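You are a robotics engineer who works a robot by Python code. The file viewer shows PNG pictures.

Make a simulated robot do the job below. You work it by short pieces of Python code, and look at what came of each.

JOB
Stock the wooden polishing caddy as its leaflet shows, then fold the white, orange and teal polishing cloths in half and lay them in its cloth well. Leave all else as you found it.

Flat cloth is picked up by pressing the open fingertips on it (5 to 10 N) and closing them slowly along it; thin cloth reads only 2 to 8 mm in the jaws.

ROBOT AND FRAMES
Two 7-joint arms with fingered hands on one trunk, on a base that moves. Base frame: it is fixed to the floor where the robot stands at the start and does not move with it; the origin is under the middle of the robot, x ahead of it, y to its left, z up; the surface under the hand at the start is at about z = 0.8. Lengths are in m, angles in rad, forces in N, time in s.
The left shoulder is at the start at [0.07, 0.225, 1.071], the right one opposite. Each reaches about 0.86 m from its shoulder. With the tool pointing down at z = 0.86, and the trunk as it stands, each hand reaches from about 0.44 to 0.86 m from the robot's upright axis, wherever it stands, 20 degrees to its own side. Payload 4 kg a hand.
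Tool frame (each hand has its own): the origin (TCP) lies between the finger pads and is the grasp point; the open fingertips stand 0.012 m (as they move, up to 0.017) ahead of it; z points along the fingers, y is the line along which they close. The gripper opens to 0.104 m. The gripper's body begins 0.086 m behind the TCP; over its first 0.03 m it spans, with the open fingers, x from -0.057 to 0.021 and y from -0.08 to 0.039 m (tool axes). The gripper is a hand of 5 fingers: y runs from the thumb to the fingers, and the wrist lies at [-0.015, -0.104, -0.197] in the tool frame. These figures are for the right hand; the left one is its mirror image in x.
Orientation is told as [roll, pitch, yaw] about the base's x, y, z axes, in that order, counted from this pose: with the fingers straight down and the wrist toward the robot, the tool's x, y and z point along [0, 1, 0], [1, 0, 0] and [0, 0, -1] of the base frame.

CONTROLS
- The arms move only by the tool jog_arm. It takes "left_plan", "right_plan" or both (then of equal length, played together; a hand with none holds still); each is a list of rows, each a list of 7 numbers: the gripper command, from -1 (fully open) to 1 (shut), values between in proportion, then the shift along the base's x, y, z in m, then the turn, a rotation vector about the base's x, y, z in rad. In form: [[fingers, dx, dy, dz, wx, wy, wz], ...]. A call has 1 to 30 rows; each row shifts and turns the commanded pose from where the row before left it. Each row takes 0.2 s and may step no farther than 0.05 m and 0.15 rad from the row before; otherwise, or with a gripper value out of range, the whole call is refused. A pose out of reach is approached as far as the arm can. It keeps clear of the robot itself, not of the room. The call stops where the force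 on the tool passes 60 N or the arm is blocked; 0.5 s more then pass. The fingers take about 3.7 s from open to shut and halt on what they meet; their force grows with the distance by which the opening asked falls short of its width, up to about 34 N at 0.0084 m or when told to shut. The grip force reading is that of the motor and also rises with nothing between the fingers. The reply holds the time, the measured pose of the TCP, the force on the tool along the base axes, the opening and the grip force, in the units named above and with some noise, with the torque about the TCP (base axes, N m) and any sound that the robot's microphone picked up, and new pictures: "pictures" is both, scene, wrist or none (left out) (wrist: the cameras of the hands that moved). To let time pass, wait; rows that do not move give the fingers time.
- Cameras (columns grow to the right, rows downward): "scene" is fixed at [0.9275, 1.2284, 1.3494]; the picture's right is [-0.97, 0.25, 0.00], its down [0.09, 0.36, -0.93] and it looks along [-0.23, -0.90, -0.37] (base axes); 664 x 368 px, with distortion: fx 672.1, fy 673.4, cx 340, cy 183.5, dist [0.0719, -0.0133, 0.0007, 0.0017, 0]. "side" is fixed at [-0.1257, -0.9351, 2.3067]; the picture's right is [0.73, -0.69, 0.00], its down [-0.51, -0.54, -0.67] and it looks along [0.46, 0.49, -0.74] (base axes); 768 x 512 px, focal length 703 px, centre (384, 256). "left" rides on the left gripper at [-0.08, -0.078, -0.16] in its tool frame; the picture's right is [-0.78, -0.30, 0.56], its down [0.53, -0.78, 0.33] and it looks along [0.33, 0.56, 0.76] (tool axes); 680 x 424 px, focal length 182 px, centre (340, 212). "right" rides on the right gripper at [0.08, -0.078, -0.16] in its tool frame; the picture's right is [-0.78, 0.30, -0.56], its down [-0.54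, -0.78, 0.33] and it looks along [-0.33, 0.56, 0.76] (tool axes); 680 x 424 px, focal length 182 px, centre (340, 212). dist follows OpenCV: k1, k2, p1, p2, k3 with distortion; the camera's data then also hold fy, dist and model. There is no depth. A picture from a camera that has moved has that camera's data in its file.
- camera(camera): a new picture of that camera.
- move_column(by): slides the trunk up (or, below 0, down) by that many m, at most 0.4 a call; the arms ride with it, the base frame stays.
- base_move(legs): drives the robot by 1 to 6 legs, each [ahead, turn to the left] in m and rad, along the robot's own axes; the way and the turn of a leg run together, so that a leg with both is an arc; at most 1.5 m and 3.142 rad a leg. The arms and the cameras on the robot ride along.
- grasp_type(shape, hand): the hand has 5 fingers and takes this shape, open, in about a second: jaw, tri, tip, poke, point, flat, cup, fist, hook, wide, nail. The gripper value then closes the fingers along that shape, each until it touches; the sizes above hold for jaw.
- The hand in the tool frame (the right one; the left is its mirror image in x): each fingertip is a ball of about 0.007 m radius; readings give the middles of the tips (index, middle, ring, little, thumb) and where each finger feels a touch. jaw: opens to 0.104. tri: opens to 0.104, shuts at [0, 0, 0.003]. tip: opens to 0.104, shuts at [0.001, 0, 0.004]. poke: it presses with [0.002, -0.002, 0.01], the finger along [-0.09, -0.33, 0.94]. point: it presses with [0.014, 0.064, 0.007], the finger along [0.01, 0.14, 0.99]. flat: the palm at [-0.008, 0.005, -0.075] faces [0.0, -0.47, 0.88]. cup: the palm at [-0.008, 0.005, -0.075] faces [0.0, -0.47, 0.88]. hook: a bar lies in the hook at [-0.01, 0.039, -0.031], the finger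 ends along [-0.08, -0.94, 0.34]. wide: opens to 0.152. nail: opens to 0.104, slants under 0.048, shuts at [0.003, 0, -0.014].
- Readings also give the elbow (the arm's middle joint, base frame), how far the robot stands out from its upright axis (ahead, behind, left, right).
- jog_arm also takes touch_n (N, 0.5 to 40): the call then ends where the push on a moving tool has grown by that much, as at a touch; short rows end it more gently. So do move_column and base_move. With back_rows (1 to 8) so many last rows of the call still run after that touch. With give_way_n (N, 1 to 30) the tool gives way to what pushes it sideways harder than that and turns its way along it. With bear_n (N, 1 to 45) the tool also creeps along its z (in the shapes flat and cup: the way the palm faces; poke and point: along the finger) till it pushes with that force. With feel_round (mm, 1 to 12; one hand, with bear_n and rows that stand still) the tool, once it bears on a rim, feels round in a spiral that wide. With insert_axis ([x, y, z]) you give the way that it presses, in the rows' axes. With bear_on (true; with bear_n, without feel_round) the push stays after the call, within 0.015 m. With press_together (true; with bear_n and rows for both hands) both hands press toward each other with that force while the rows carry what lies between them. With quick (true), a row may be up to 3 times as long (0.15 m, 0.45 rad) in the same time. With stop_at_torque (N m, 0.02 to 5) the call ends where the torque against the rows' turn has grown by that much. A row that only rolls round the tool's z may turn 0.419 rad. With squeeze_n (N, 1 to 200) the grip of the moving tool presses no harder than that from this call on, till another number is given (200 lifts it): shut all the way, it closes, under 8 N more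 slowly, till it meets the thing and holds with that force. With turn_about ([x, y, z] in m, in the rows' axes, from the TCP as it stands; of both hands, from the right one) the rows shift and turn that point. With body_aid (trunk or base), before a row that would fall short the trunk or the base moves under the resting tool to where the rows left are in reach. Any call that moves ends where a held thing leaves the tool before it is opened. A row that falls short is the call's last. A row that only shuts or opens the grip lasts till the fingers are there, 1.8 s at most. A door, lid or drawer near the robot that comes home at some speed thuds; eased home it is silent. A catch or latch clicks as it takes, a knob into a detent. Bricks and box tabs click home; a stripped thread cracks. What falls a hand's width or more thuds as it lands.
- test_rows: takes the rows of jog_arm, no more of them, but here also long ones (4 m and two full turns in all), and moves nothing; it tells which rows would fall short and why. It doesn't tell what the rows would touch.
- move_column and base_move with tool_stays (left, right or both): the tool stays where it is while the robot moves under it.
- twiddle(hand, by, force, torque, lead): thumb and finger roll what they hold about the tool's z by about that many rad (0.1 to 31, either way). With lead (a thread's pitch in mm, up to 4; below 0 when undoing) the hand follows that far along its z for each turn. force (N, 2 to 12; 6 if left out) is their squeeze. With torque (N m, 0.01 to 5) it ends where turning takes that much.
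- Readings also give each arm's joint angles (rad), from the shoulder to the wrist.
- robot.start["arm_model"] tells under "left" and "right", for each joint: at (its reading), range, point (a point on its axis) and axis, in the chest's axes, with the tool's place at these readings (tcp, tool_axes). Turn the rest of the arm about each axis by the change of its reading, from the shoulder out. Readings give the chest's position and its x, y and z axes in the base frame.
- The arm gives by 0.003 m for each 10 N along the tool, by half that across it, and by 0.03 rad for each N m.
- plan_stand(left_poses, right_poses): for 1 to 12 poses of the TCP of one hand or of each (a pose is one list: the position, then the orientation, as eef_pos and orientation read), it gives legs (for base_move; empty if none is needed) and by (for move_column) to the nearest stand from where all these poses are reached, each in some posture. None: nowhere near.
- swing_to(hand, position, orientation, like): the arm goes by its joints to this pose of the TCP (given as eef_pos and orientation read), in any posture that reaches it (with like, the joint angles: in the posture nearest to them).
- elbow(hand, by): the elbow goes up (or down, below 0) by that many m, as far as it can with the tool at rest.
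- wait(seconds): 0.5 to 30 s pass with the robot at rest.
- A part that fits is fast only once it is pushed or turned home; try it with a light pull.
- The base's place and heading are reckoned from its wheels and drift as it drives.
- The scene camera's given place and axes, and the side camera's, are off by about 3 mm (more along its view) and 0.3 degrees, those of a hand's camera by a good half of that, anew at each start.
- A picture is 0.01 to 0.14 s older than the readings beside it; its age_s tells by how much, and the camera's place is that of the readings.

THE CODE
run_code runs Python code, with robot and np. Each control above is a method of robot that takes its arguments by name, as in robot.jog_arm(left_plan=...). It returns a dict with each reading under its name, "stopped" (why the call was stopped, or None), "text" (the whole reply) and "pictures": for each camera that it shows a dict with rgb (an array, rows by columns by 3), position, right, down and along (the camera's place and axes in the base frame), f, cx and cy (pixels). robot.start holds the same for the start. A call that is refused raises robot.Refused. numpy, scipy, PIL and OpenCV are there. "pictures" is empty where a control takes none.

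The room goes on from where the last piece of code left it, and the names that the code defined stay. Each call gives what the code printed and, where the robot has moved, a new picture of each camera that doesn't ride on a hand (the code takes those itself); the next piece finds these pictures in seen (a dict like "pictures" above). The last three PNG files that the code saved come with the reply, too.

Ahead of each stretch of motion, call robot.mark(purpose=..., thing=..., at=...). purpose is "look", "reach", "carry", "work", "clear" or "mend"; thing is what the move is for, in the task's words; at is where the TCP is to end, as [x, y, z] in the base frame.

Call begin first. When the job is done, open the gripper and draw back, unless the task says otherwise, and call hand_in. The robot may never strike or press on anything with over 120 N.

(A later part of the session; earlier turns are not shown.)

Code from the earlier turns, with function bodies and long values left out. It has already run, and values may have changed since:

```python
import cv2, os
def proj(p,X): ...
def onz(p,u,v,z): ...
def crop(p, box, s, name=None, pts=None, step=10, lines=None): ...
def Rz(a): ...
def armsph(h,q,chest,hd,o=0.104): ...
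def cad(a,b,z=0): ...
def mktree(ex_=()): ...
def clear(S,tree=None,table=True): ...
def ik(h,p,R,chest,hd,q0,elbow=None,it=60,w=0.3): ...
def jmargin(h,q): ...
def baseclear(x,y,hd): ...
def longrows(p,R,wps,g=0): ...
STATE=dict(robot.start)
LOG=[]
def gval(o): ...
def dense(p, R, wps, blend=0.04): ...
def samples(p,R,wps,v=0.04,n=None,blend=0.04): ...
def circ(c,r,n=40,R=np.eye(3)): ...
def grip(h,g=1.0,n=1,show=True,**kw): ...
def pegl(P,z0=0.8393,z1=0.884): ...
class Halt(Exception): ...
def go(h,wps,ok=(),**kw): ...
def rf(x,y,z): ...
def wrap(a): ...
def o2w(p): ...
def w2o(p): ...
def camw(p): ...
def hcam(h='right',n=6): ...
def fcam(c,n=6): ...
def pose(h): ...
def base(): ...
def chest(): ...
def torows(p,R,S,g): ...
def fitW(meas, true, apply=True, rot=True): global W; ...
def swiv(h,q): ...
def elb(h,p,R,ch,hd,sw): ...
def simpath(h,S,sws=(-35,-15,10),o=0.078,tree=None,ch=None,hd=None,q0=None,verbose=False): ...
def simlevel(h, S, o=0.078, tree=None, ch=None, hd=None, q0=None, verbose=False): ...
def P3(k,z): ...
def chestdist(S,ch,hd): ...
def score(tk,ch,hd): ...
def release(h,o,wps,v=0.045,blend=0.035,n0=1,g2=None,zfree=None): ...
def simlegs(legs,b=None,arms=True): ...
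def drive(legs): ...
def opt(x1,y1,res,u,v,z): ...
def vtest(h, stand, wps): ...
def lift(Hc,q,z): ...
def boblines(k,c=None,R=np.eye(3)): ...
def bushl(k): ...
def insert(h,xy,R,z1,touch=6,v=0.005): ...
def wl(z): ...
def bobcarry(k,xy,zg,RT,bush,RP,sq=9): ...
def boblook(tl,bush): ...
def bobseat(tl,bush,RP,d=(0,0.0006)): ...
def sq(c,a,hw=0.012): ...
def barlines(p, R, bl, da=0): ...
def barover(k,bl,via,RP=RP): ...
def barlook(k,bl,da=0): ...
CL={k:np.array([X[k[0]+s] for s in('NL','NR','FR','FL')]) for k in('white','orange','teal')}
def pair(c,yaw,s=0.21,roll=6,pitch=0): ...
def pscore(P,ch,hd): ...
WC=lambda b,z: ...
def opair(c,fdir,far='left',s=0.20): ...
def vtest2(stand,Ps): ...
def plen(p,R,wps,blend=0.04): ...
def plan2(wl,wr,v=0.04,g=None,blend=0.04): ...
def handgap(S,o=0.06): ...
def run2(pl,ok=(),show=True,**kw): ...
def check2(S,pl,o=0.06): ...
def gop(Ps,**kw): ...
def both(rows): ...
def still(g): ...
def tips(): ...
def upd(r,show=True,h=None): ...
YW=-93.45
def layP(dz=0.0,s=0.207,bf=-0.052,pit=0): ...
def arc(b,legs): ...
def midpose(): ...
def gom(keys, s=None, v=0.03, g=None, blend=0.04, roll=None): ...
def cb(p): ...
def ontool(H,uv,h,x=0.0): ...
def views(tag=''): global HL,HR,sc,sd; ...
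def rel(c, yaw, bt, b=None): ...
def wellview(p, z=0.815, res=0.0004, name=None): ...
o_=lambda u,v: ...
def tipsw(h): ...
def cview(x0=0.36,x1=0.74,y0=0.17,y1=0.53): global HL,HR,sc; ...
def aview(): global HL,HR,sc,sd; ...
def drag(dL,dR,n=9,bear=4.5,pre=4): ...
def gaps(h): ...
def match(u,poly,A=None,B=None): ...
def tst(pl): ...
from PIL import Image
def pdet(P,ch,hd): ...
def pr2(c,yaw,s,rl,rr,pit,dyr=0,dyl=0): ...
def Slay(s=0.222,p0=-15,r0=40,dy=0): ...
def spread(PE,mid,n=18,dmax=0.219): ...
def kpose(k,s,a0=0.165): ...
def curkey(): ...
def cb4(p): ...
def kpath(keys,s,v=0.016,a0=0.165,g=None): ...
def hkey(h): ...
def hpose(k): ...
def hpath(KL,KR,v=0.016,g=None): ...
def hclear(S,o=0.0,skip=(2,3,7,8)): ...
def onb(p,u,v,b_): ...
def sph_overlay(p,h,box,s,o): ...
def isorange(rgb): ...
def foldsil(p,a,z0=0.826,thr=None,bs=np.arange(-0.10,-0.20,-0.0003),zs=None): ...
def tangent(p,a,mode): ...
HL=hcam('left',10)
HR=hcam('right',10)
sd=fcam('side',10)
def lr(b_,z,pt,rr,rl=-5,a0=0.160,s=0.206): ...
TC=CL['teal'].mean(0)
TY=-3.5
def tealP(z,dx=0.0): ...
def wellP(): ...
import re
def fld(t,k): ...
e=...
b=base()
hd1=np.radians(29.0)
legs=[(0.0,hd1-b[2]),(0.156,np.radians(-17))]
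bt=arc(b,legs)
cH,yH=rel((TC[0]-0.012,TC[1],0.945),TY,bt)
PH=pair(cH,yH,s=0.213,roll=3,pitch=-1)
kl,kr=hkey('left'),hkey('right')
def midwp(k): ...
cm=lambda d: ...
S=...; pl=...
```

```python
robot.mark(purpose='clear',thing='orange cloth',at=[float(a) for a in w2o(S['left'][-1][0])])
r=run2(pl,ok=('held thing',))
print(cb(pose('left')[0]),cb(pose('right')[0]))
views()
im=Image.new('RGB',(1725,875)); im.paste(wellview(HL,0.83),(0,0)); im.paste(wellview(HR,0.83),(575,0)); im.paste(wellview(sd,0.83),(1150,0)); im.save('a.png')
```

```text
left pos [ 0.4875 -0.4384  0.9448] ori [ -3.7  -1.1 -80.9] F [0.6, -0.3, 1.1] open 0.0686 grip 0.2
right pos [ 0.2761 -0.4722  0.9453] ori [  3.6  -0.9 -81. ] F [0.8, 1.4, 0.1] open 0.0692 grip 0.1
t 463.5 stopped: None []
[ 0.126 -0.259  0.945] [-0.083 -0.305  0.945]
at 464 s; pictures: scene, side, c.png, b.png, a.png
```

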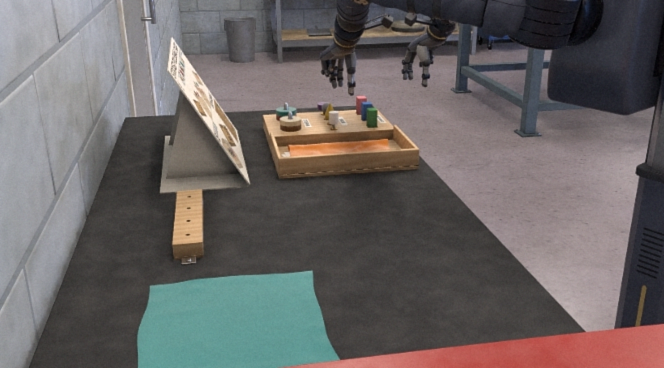

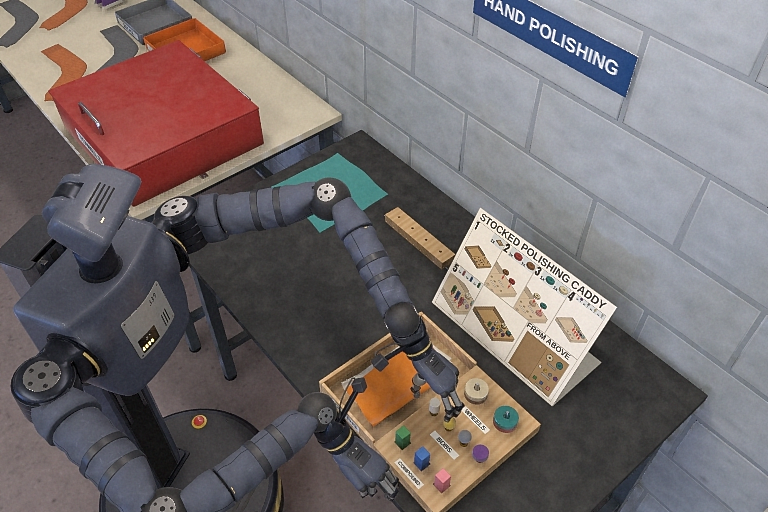

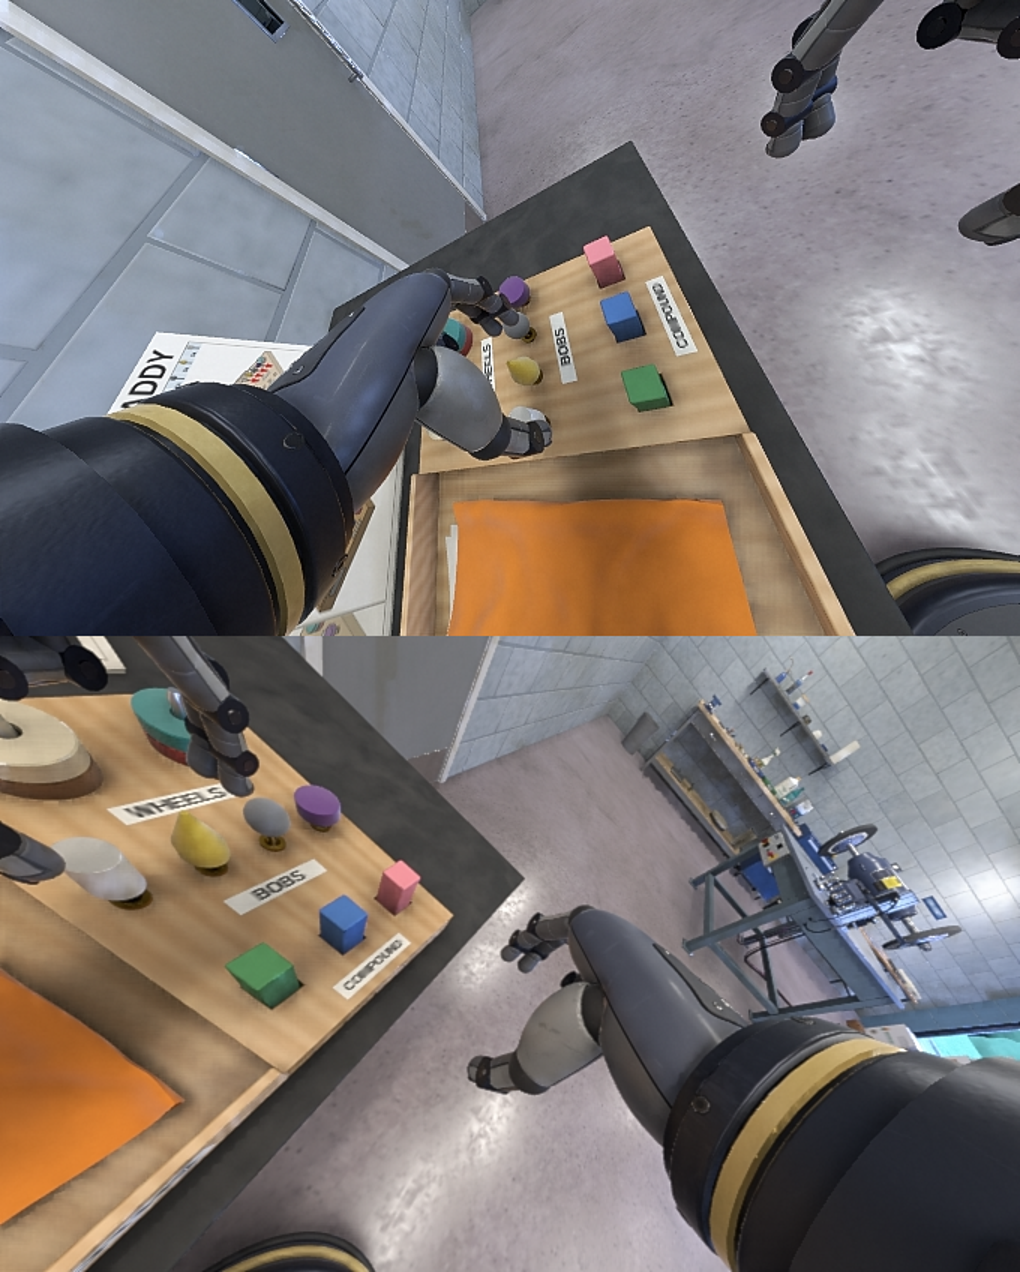

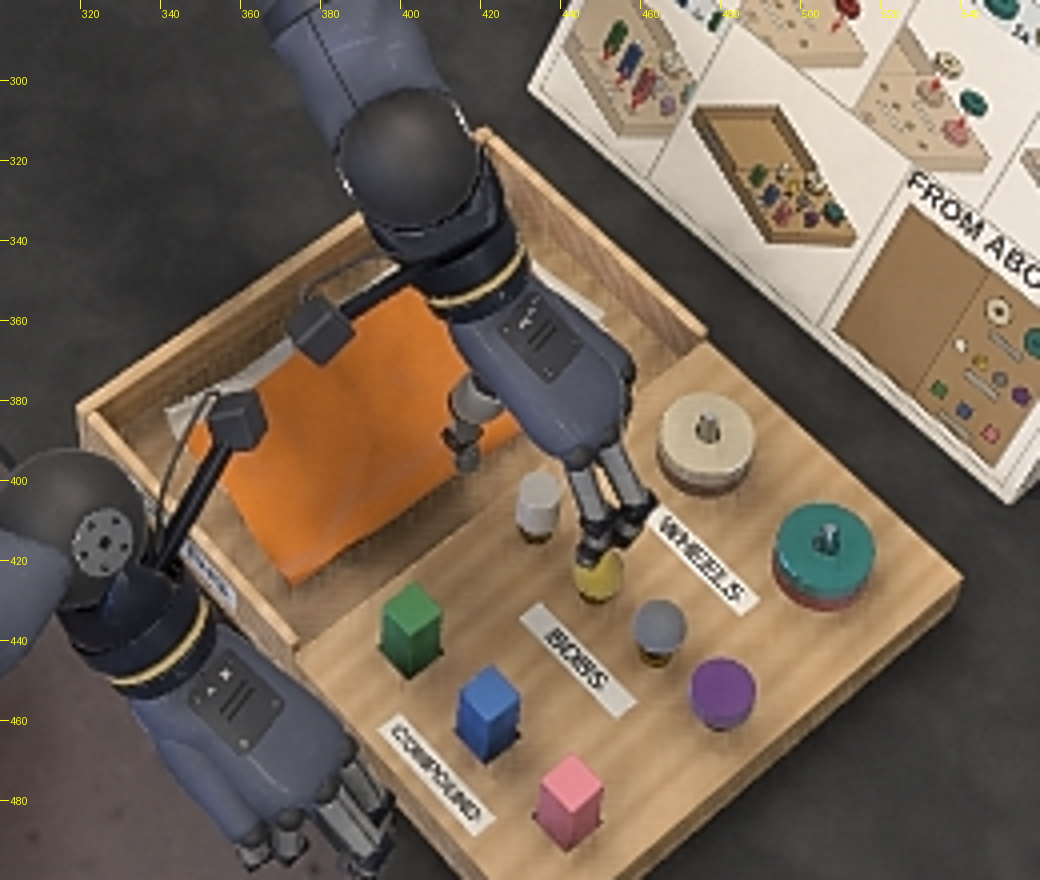

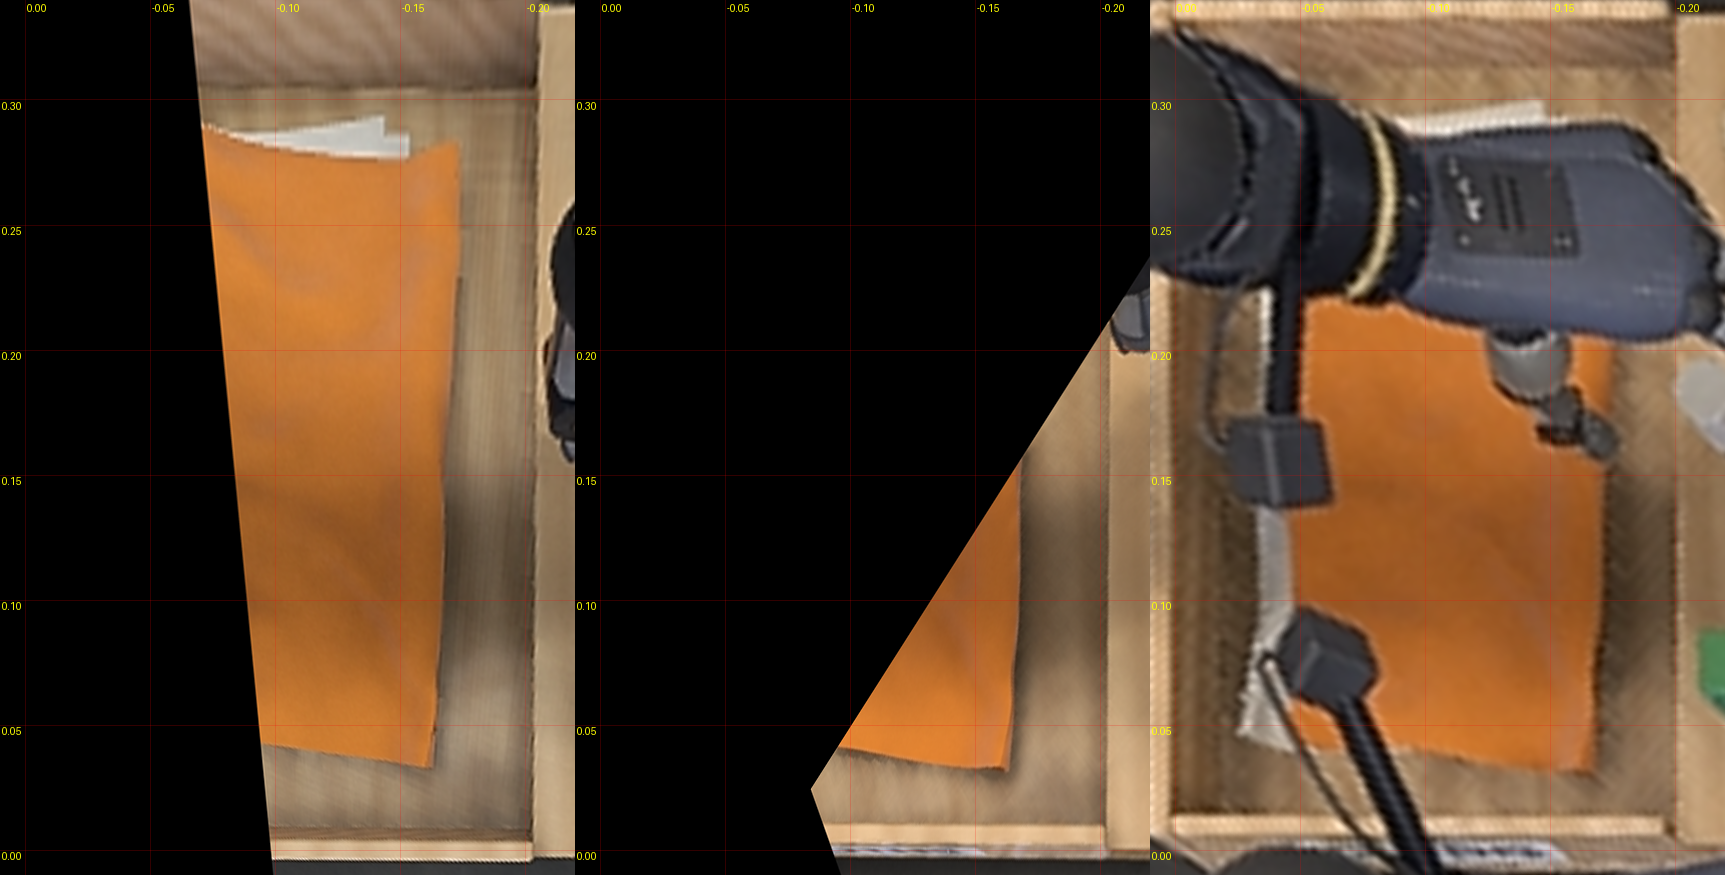

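```python
b=base(); legs=[(0.0,np.radians(29.0)-b[2]),(0.156,np.radians(-17))]
simlegs(legs)
zc=chest()[2]; S0=armsph('left',STATE['left_joint angles'],np.array([0,0,zc]),0,STATE['left_opening'])
mn=9
for t in np.linspace(0,1,11):
    bb=arc(b,[legs[0],(legs[1][0]*t,legs[1][1]*t)]); Q_=S0[:,:3]@Rz(bb[2]).T+np.r_[bb[:2],0]
    d=np.hypot(np.maximum(0.68-Q_[:,1],0),np.maximum(Q_[:,2]-0.97,0))-S0[:,3]; mn=min(mn,d.min())
print('left arm to red box',mn)
```

```text
[0.065 0.13 ] 29.0
   [0.211 0.184] 12.0
base 0.108 column 0.227 arms 0.034
left arm to red box 0.02684679990788707
at 464 s; pictures: none, as the robot has not moved
```

```python
legs=[(0.0,np.radians(24.0)-b[2]),(0.156,np.radians(-11))]
simlegs(legs)
robot.mark(purpose='reach',thing='teal cloth',at=[float(a) for a in w2o(pair((TC[0]-0.012,TC[1],0.945),TY,s=0.213)['left'][0])])
r=drive(legs)
print(pose('left')[0],pose('right')[0])
HL=hcam('left',8); HR=hcam('right',8); sd=fcam('side',8); sc=fcam('scene',8)
pts=CL['teal']
im=Image.new('RGB',(1360,1696)); im.paste(crop(HL,(0,0,680,424),2,pts=pts,step=50),(0,0)); im.paste(crop(HR,(0,0,680,424),2,pts=pts,step=50),(0,848)); im.save('a.png')
sd_im=wellview(sd,0.83); sd_im.save('b.png')
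print(np.round(proj(HL,pts),1),np.round(proj(HR,pts),1))
```

```text
[0.065 0.13 ] 24.0
   [0.213 0.179] 13.0
base 0.111 column 0.223 arms 0.034
stopped None base [0.212 0.192] 15.1
[0.84383631 0.50860997 0.9452    ] [0.84241922 0.2958218  0.9457    ]
[[424.7 337.1]
 [713.3 262.4]
 [498.2 111.5]
 [363.6 191.5]] [[ 70.2 275.3]
 [289.3 363.3]
 [348.8 218.9]
 [239.6 143.4]]
at 469 s; pictures: scene, side, a.png, b.png
```

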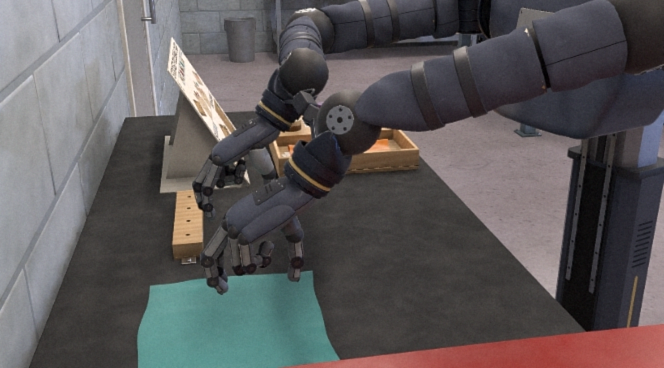

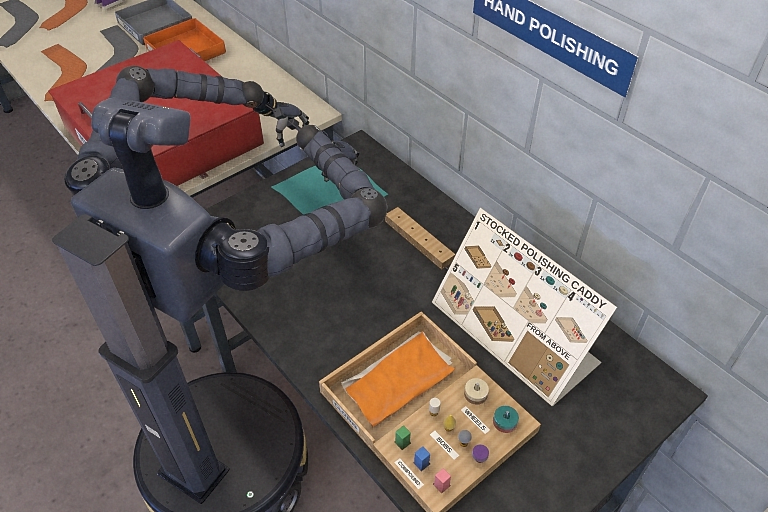

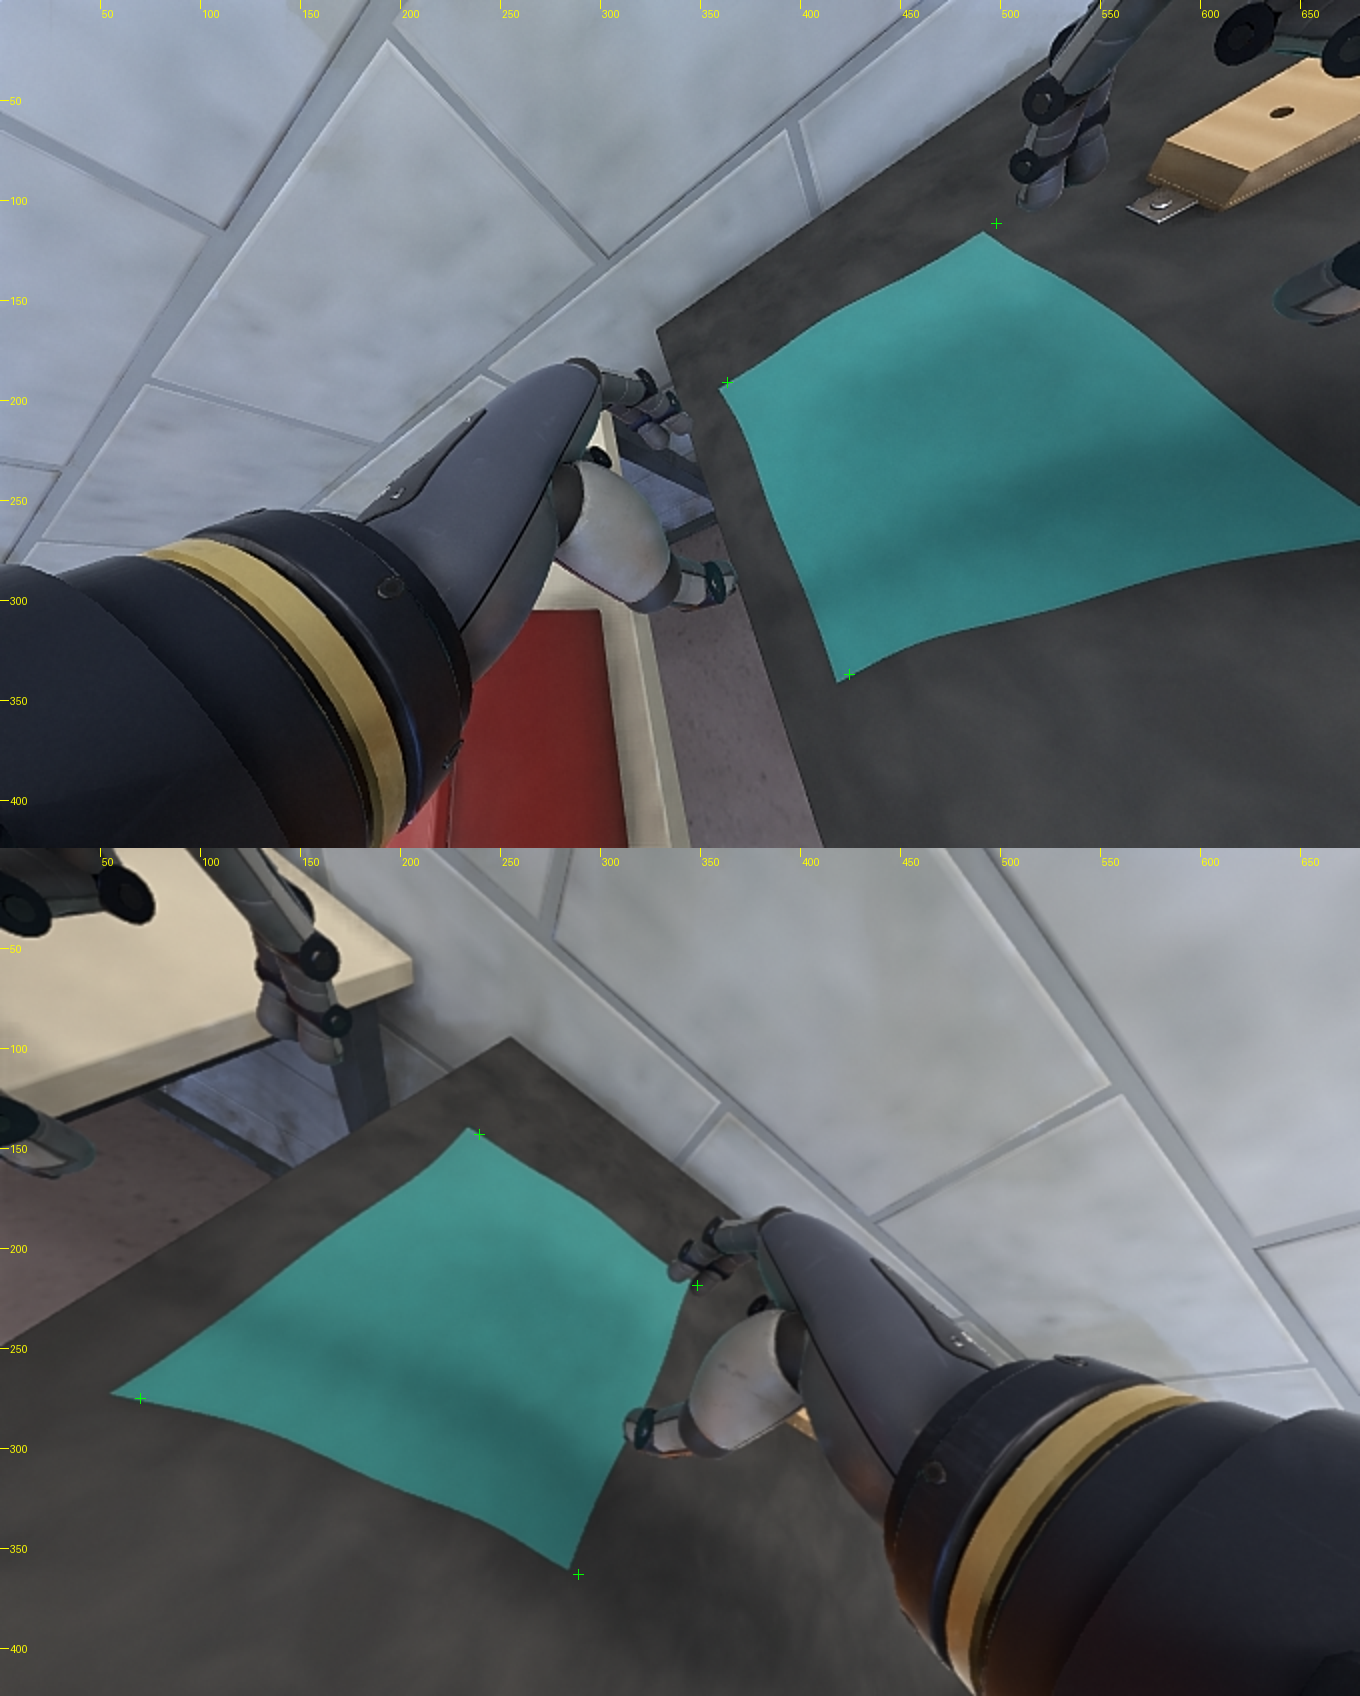

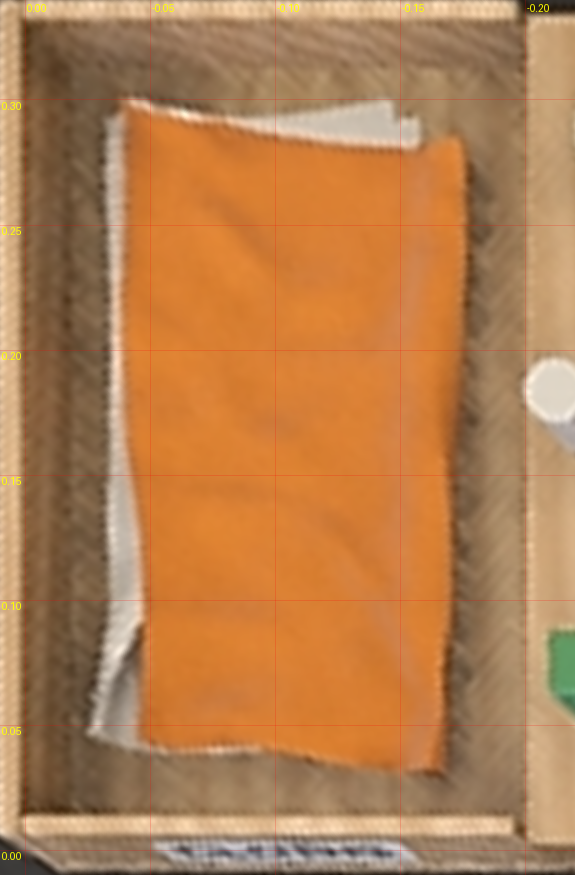

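```python
C_=CL['teal']
obs=[(HL,0,(418.2,341.3)),(HL,2,(491.3,115.7)),(HL,3,(359.7,194.5)),(HR,0,(55.3,272.5)),(HR,1,(284.3,360.8)),(HR,3,(233.8,139.5))]
meas=[onz(p,*uv,0.8018) for p,k,uv in obs]; true=[C_[k] for p,k,uv in obs]
print(np.round((np.array(meas)-np.array(true))*1000,1))
fitW(meas,true)
HL=hcam('left',8); HR=hcam('right',8)
def edge_x(p,y,x0,x1):
    t=np.linspace(x0,x1,400); Q=np.c_[t,np.full_like(t,y),np.full_like(t,0.8018)]
    uv=(proj(p,Q)-0.5).astype(np.float32); c=cv2.remap(p['rgb'].astype(np.float32),uv[None,:,0],uv[None,:,1],cv2.INTER_LINEAR)[0]
    s=c[:,1]-c[:,0]; return t[np.argmax(s<np.median(s[:40])/2)]
for y in(0.245,0.26,0.28,0.32,0.365,0.41,0.45,0.47,0.485):
    o=[(edge_x(p,y,0.77,0.70),edge_x(p,y,0.95,1.03)) for p in(HL,HR)]
    print(y,np.round(o,4).tolist(),np.round([np.mean(a) for a in o],4))
def edge_y(p,x,y0,y1):
    t=np.linspace(y0,y1,400); Q=np.c_[np.full_like(t,x),t,np.full_like(t,0.8018)]
    uv=(proj(p,Q)-0.5).astype(np.float32); c=cv2.remap(p['rgb'].astype(np.float32),uv[None,:,0],uv[None,:,1],cv2.INTER_LINEAR)[0]
    s=c[:,1]-c[:,0]; return t[np.argmax(s<np.median(s[:40])/2)]
for x in(0.82,0.86,0.90): print(x,np.round([(edge_y(p,x,0.28,0.2),edge_y(p,x,0.45,0.53)) for p in(HL,HR)],4).tolist())
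print(pose('left')[0],pose('right')[0],base(),np.degrees(base()[2]))
```

```text
[[-1.9 10.5  0. ]
 [ 0.6 10.6 -0.2]
 [-1.1 10.3 -0.1]
 [-1.6 10.7  0. ]
 [ 1.   8.2  0.1]
 [ 0.4 11.4 -0.1]]
drift deg -0.32 shift mm [  0.4 -10.3] resid mm 1.3
0.245 [[0.7351, 0.9875], [0.7244, 0.9749]] [0.8613 0.8496]
0.26 [[0.7263, 0.9881], [0.7267, 0.9891]] [0.8572 0.8579]
0.28 [[0.7302, 0.9903], [0.7305, 0.9913]] [0.8602 0.8609]
0.32 [[0.7356, 0.9971], [0.736, 0.9981]] [0.8664 0.867 ]
0.365 [[0.7374, 1.0029], [0.7377, 1.0041]] [0.8702 0.8709]
0.41 [[0.7416, 1.0013], [0.7419, 1.0023]] [0.8715 0.8721]
0.45 [[0.7439, 1.0007], [0.7442, 1.0019]] [0.8723 0.8731]
0.47 [[0.7426, 1.0017], [0.743, 1.0027]] [0.8722 0.8729]
0.485 [[0.7409, 1.0049], [0.7411, 1.0055]] [0.8729 0.8733]
0.82 [[0.2339, 0.4965], [0.2401, 0.4965]]
0.86 [[0.2277, 0.4937], [0.2271, 0.4939]]
0.9 [[0.2253, 0.4889], [0.2249, 0.4889]]
[0.84475682 0.49847245 0.9452    ] [0.84216849 0.28569532 0.9457    ] [0.21084437 0.18584365 0.2587707 ] 14.826469210414245
at 469 s; pictures: none, as the robot has not moved
```

```python
TC2=np.array([0.865,0.3605]); TY=-4.0
S,pl=gom([((TC2[0]-0.002,TC2[1],0.868),TY,-1,0.03),((TC2[0],TC2[1],0.8155),TY,-1)],s=0.2135,v=0.02,roll=2.5)
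ok=check2(S,pl,0.07); hclear(S,0.07,skip=(0,1,2,3,4,7,8))
assert ok
robot.mark(purpose='reach',thing='teal cloth',at=[float(a) for a in w2o(S['left'][-1][0])])
r=run2(pl)
for h in('left','right'): print(np.round(tipsw(h),4))
HL=hcam('left',6); HR=hcam('right',6)
Image.fromarray(np.vstack([HL['rgb'],HR['rgb']])).resize((1020,1272),Image.BICUBIC).save('c.png')
```

```text
9 rows ['every row is in reach'] gap 0.020
sw -20 hand 0.028 (sph 12,row 8) arm 0.111 (sph 21,row 2) jm 0.75 (j2,row 8) err 0.0000 D 0.53..0.58
sw -20 hand 0.028 (sph 12,row 8) arm 0.172 (sph 27,row 8) jm 0.49 (j6,row 0) err 0.0000 D 0.49..0.52
left (np.float64(0.0276), 'sph', np.int64(12), 'row', 8)
right (np.float64(0.0276), 'sph', np.int64(12), 'row', 8)
left pos [0.8726 0.4668 0.8154] ori [-2.6 -0.8 -4.1] F [-0.8, 0.8, -0.9] open 0.0686 grip 0.1
right pos [0.8579 0.2542 0.8145] ori [ 2.6 -0.7 -3.9] F [-0.3, 1.5, 0.8] open 0.0692 grip 0.1
t 471.7 stopped: None []
[[0.9136 0.4549 0.8127]
 [0.917  0.4728 0.8114]
 [0.8289 0.4693 0.8123]]
[[0.9015 0.2604 0.8121]
 [0.9005 0.2418 0.8108]
 [0.8142 0.2567 0.8107]]
at 472 s; pictures: scene, side, c.png
```

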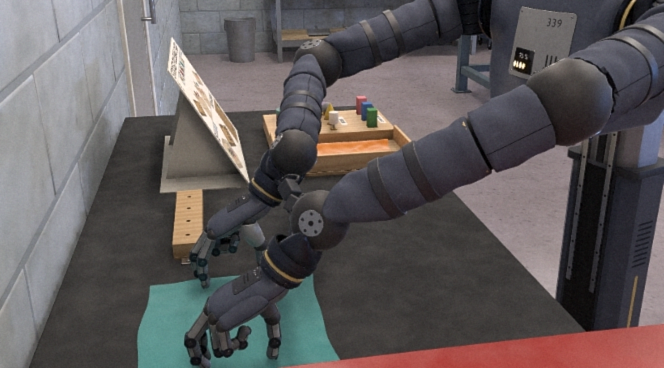

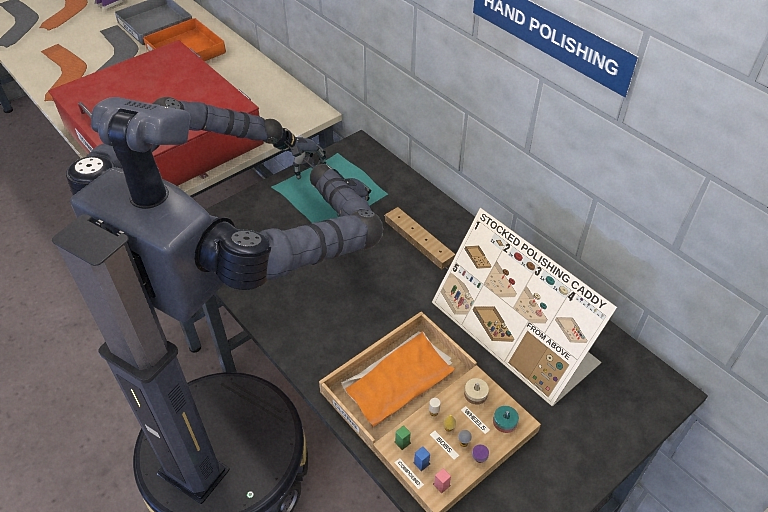

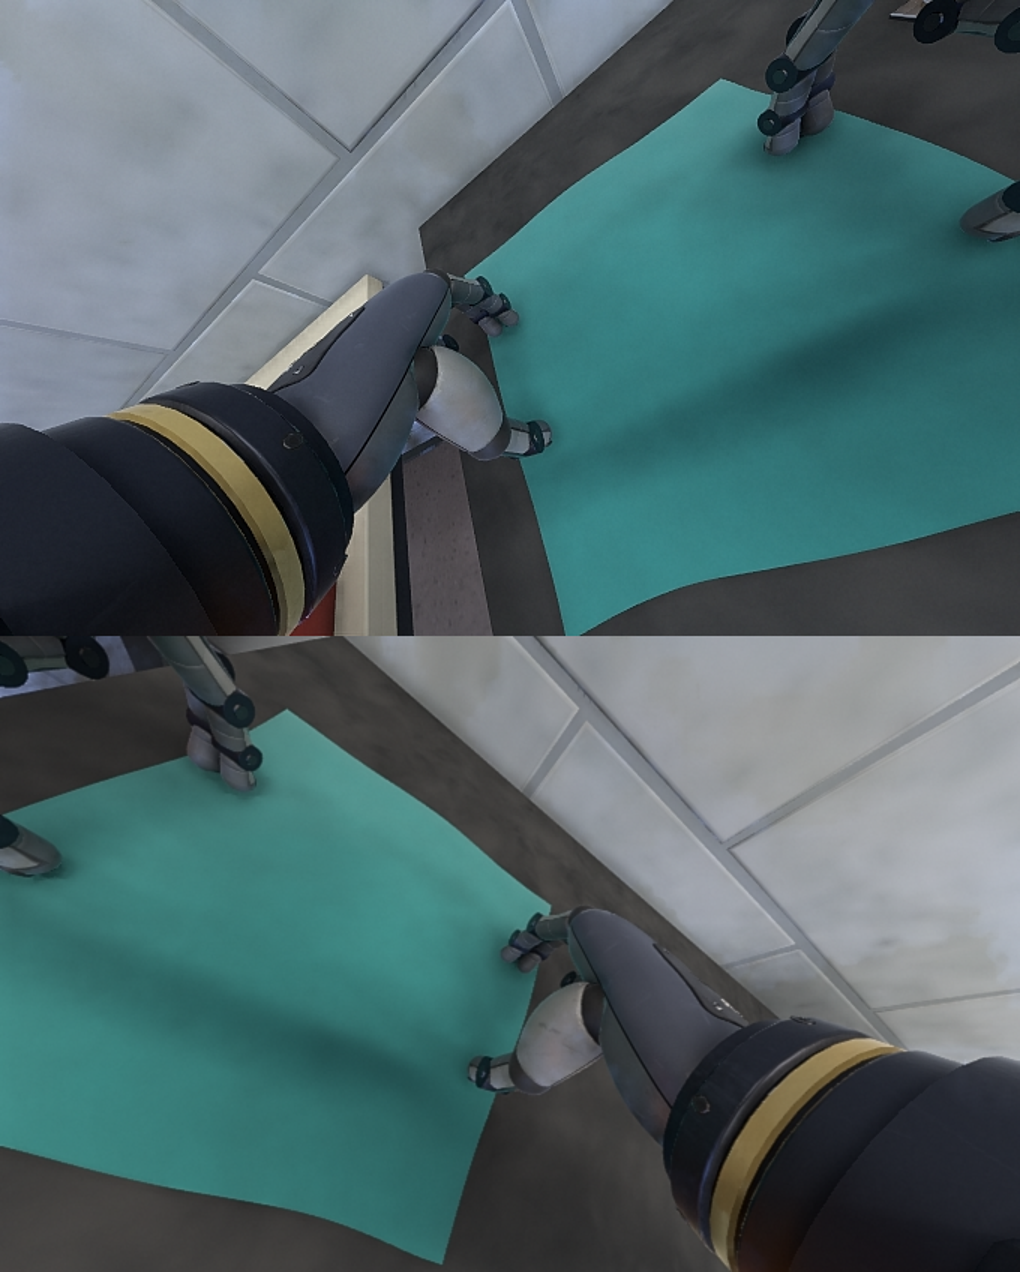

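```python
rows=[still(gval(0.072))]*5+[still(gval(o)) for o in(0.062,0.052,0.042,0.032)]
robot.mark(purpose='work',thing='teal cloth (pinch along its middle)',at=[float(a) for a in w2o(pose('left')[0])])
r=run2(both(rows),bear_n=7,squeeze_n=20)
for h in('left','right'): print(np.round(tipsw(h),4),gaps(h))
HL=hcam('left',6); HR=hcam('right',6); sc=fcam('scene',6)
Image.fromarray(np.vstack([HL['rgb'],HR['rgb']])).resize((1020,1272),Image.BICUBIC).save('c.png')
crop(sc,(130,230,350,368),6,'a.png',step=20)
```

```text
left pos [0.8746 0.4657 0.8133] ori [-2.6 -1.2 -4. ] F [3.4, 0.0, 8.8] open 0.0328 grip 0.1
right pos [0.8584 0.2538 0.8112] ori [ 2.8 -1.1 -3.9] F [1.2, 0.4, 8.2] open 0.0156 grip 1.1
t 477.0 stopped: None []
[[0.8985 0.4555 0.8103]
 [0.8996 0.4712 0.8079]
 [0.8479 0.467  0.8095]] (array([0.0519, 0.052 ]), 0.1, 0.0328)
[[0.8709 0.2613 0.8087]
 [0.8708 0.2443 0.8075]
 [0.8489 0.2557 0.8097]] (array([0.0228, 0.0248]), 1.1, 0.0156)
at 477 s; pictures: scene, side, c.png, a.png
```

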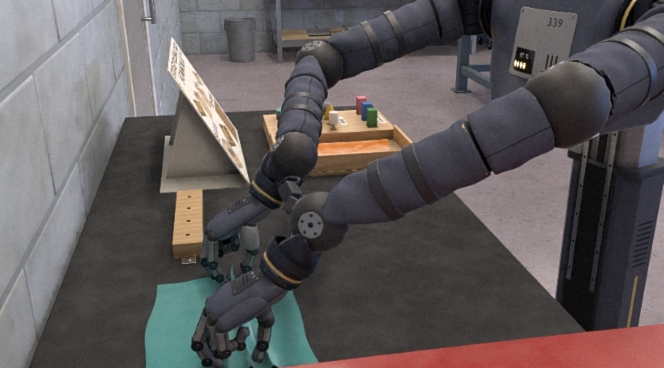

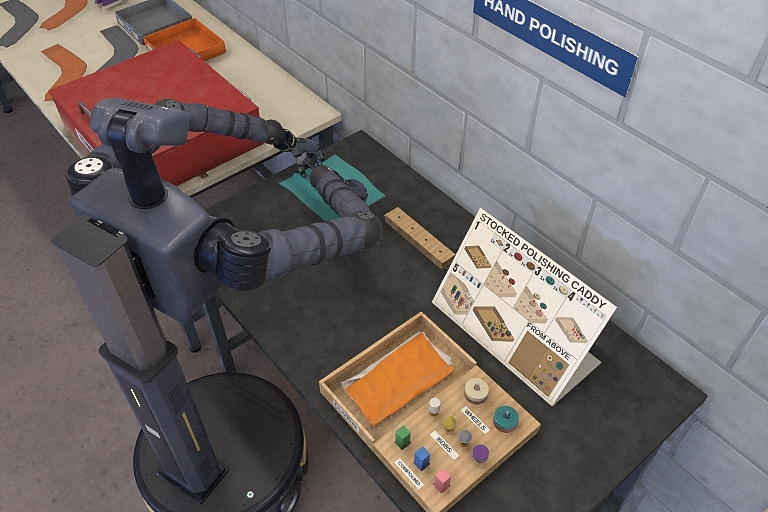

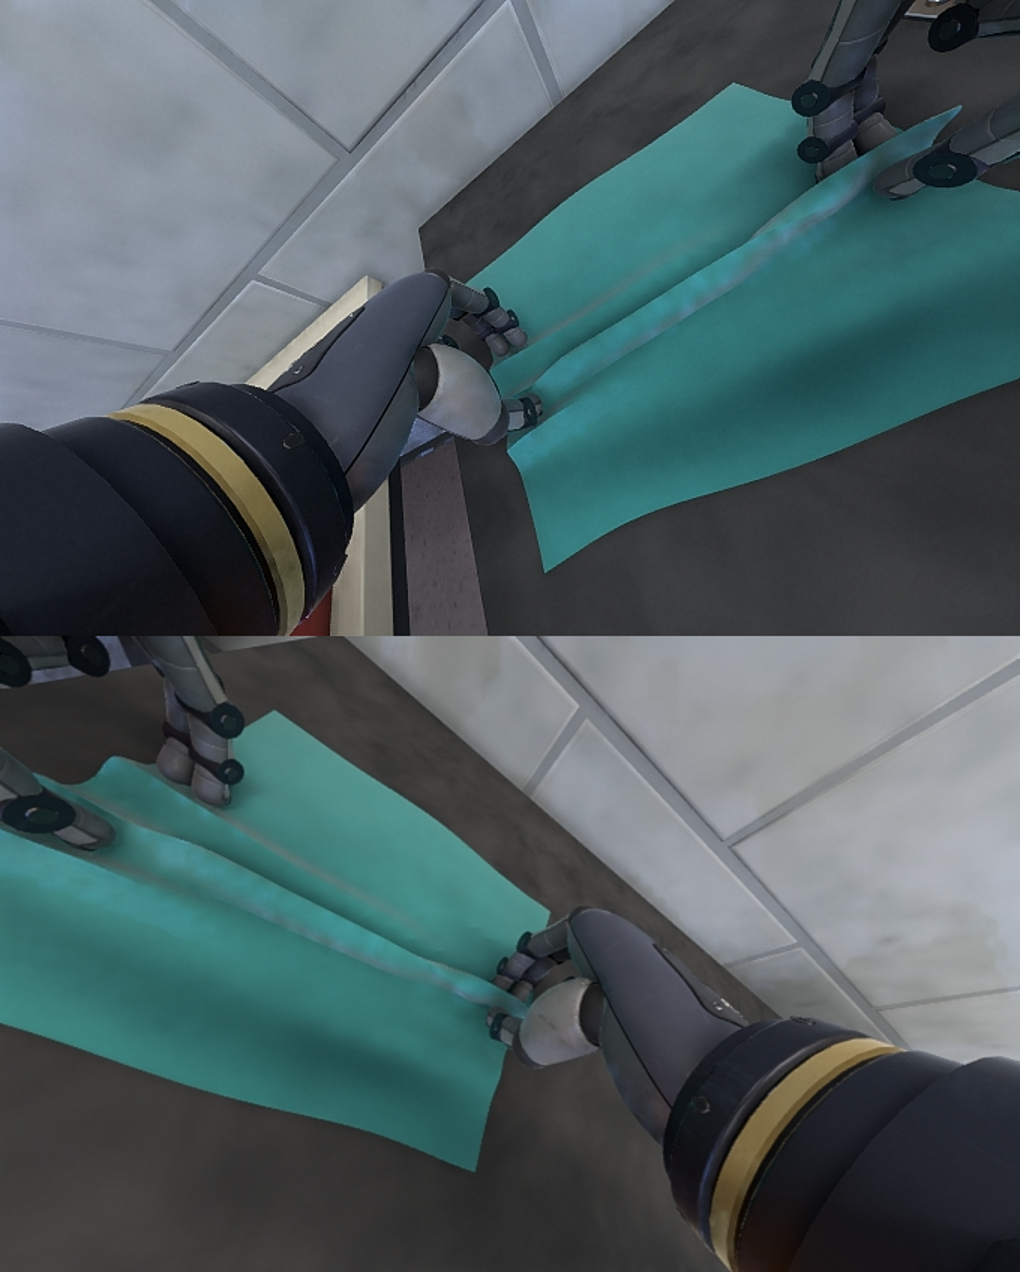

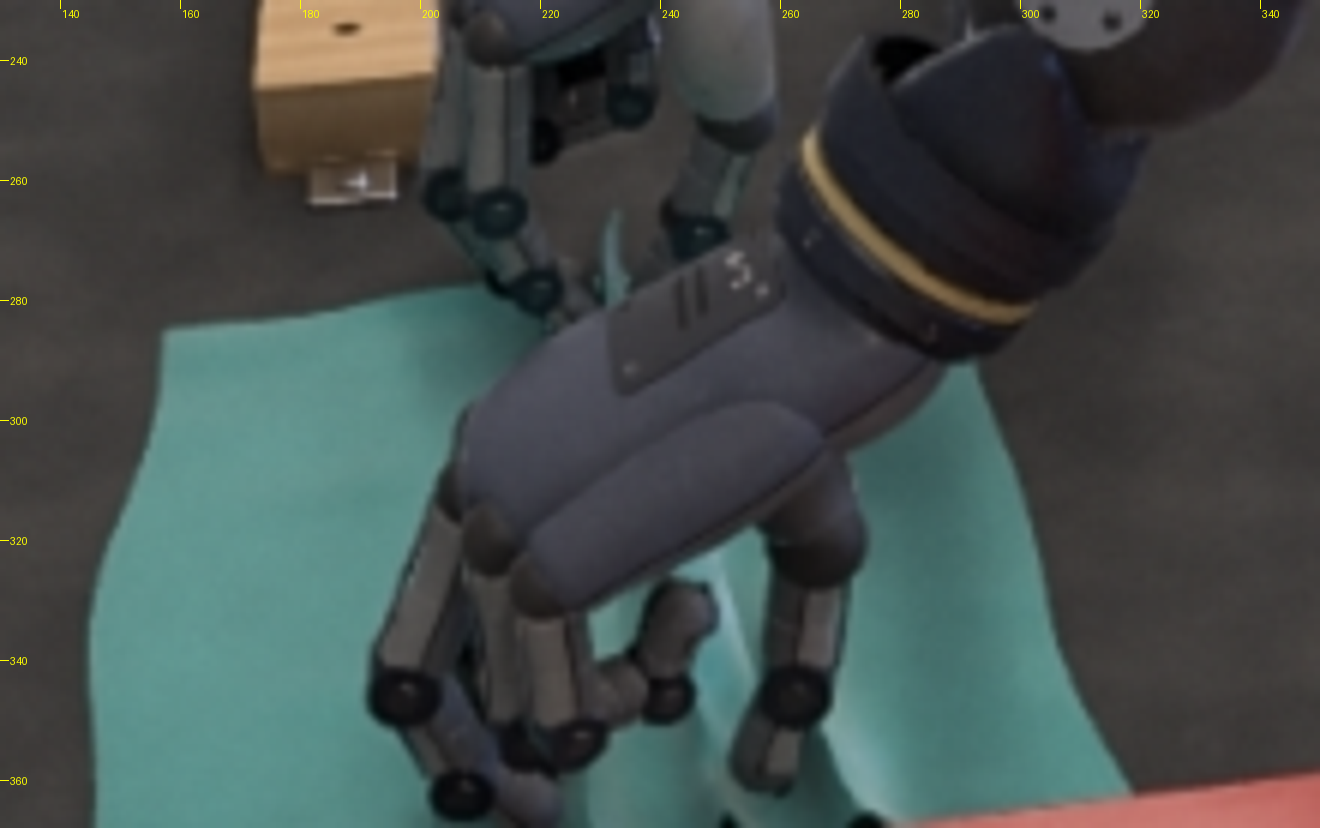

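```python
HL=hcam('left',10); HR=hcam('right',10)
def gam(im,g=0.75): return Image.fromarray((255*(np.asarray(im)/255.)**g).astype(np.uint8))
gam(crop(HR,(0,50,200,180),6.5)).save('a.png'); gam(crop(HL,(300,180,470,330),7)).save('b.png')
for nm,p,uv in[('NL',HL,(363,381.5)),('FR',HL,(489,55)),('FL',HR,(183,50)),('NR',HR,(317,357))]: print(nm,np.round(onz(p,*uv,0.8018),4))
for y in(0.26,0.30,0.365,0.42,0.467,0.485):
    o=[(edge_x(p,y,0.80,0.72),edge_x(p,y,0.93,1.03)) for p in(HL,HR)]
    print(y,np.round(o,4).tolist())
```

```text
NL [0.7689 0.5017 0.8018]
FR [0.9762 0.2269 0.8018]
FL [0.992  0.4858 0.8018]
NR [0.7644 0.2399 0.8018]
0.26 [[0.8, 0.9776], [0.7659, 0.9791]]
0.3 [[0.7693, 0.9829], [0.7699, 0.9844]]
0.365 [[0.7695, 0.9929], [0.7701, 0.9944]]
0.42 [[0.7735, 0.9907], [0.7743, 0.9924]]
0.467 [[0.7727, 0.9954], [0.8, 0.93]]
0.485 [[0.7705, 0.9979], [0.8, 0.9962]]
at 477 s; pictures: a.png, b.png
```

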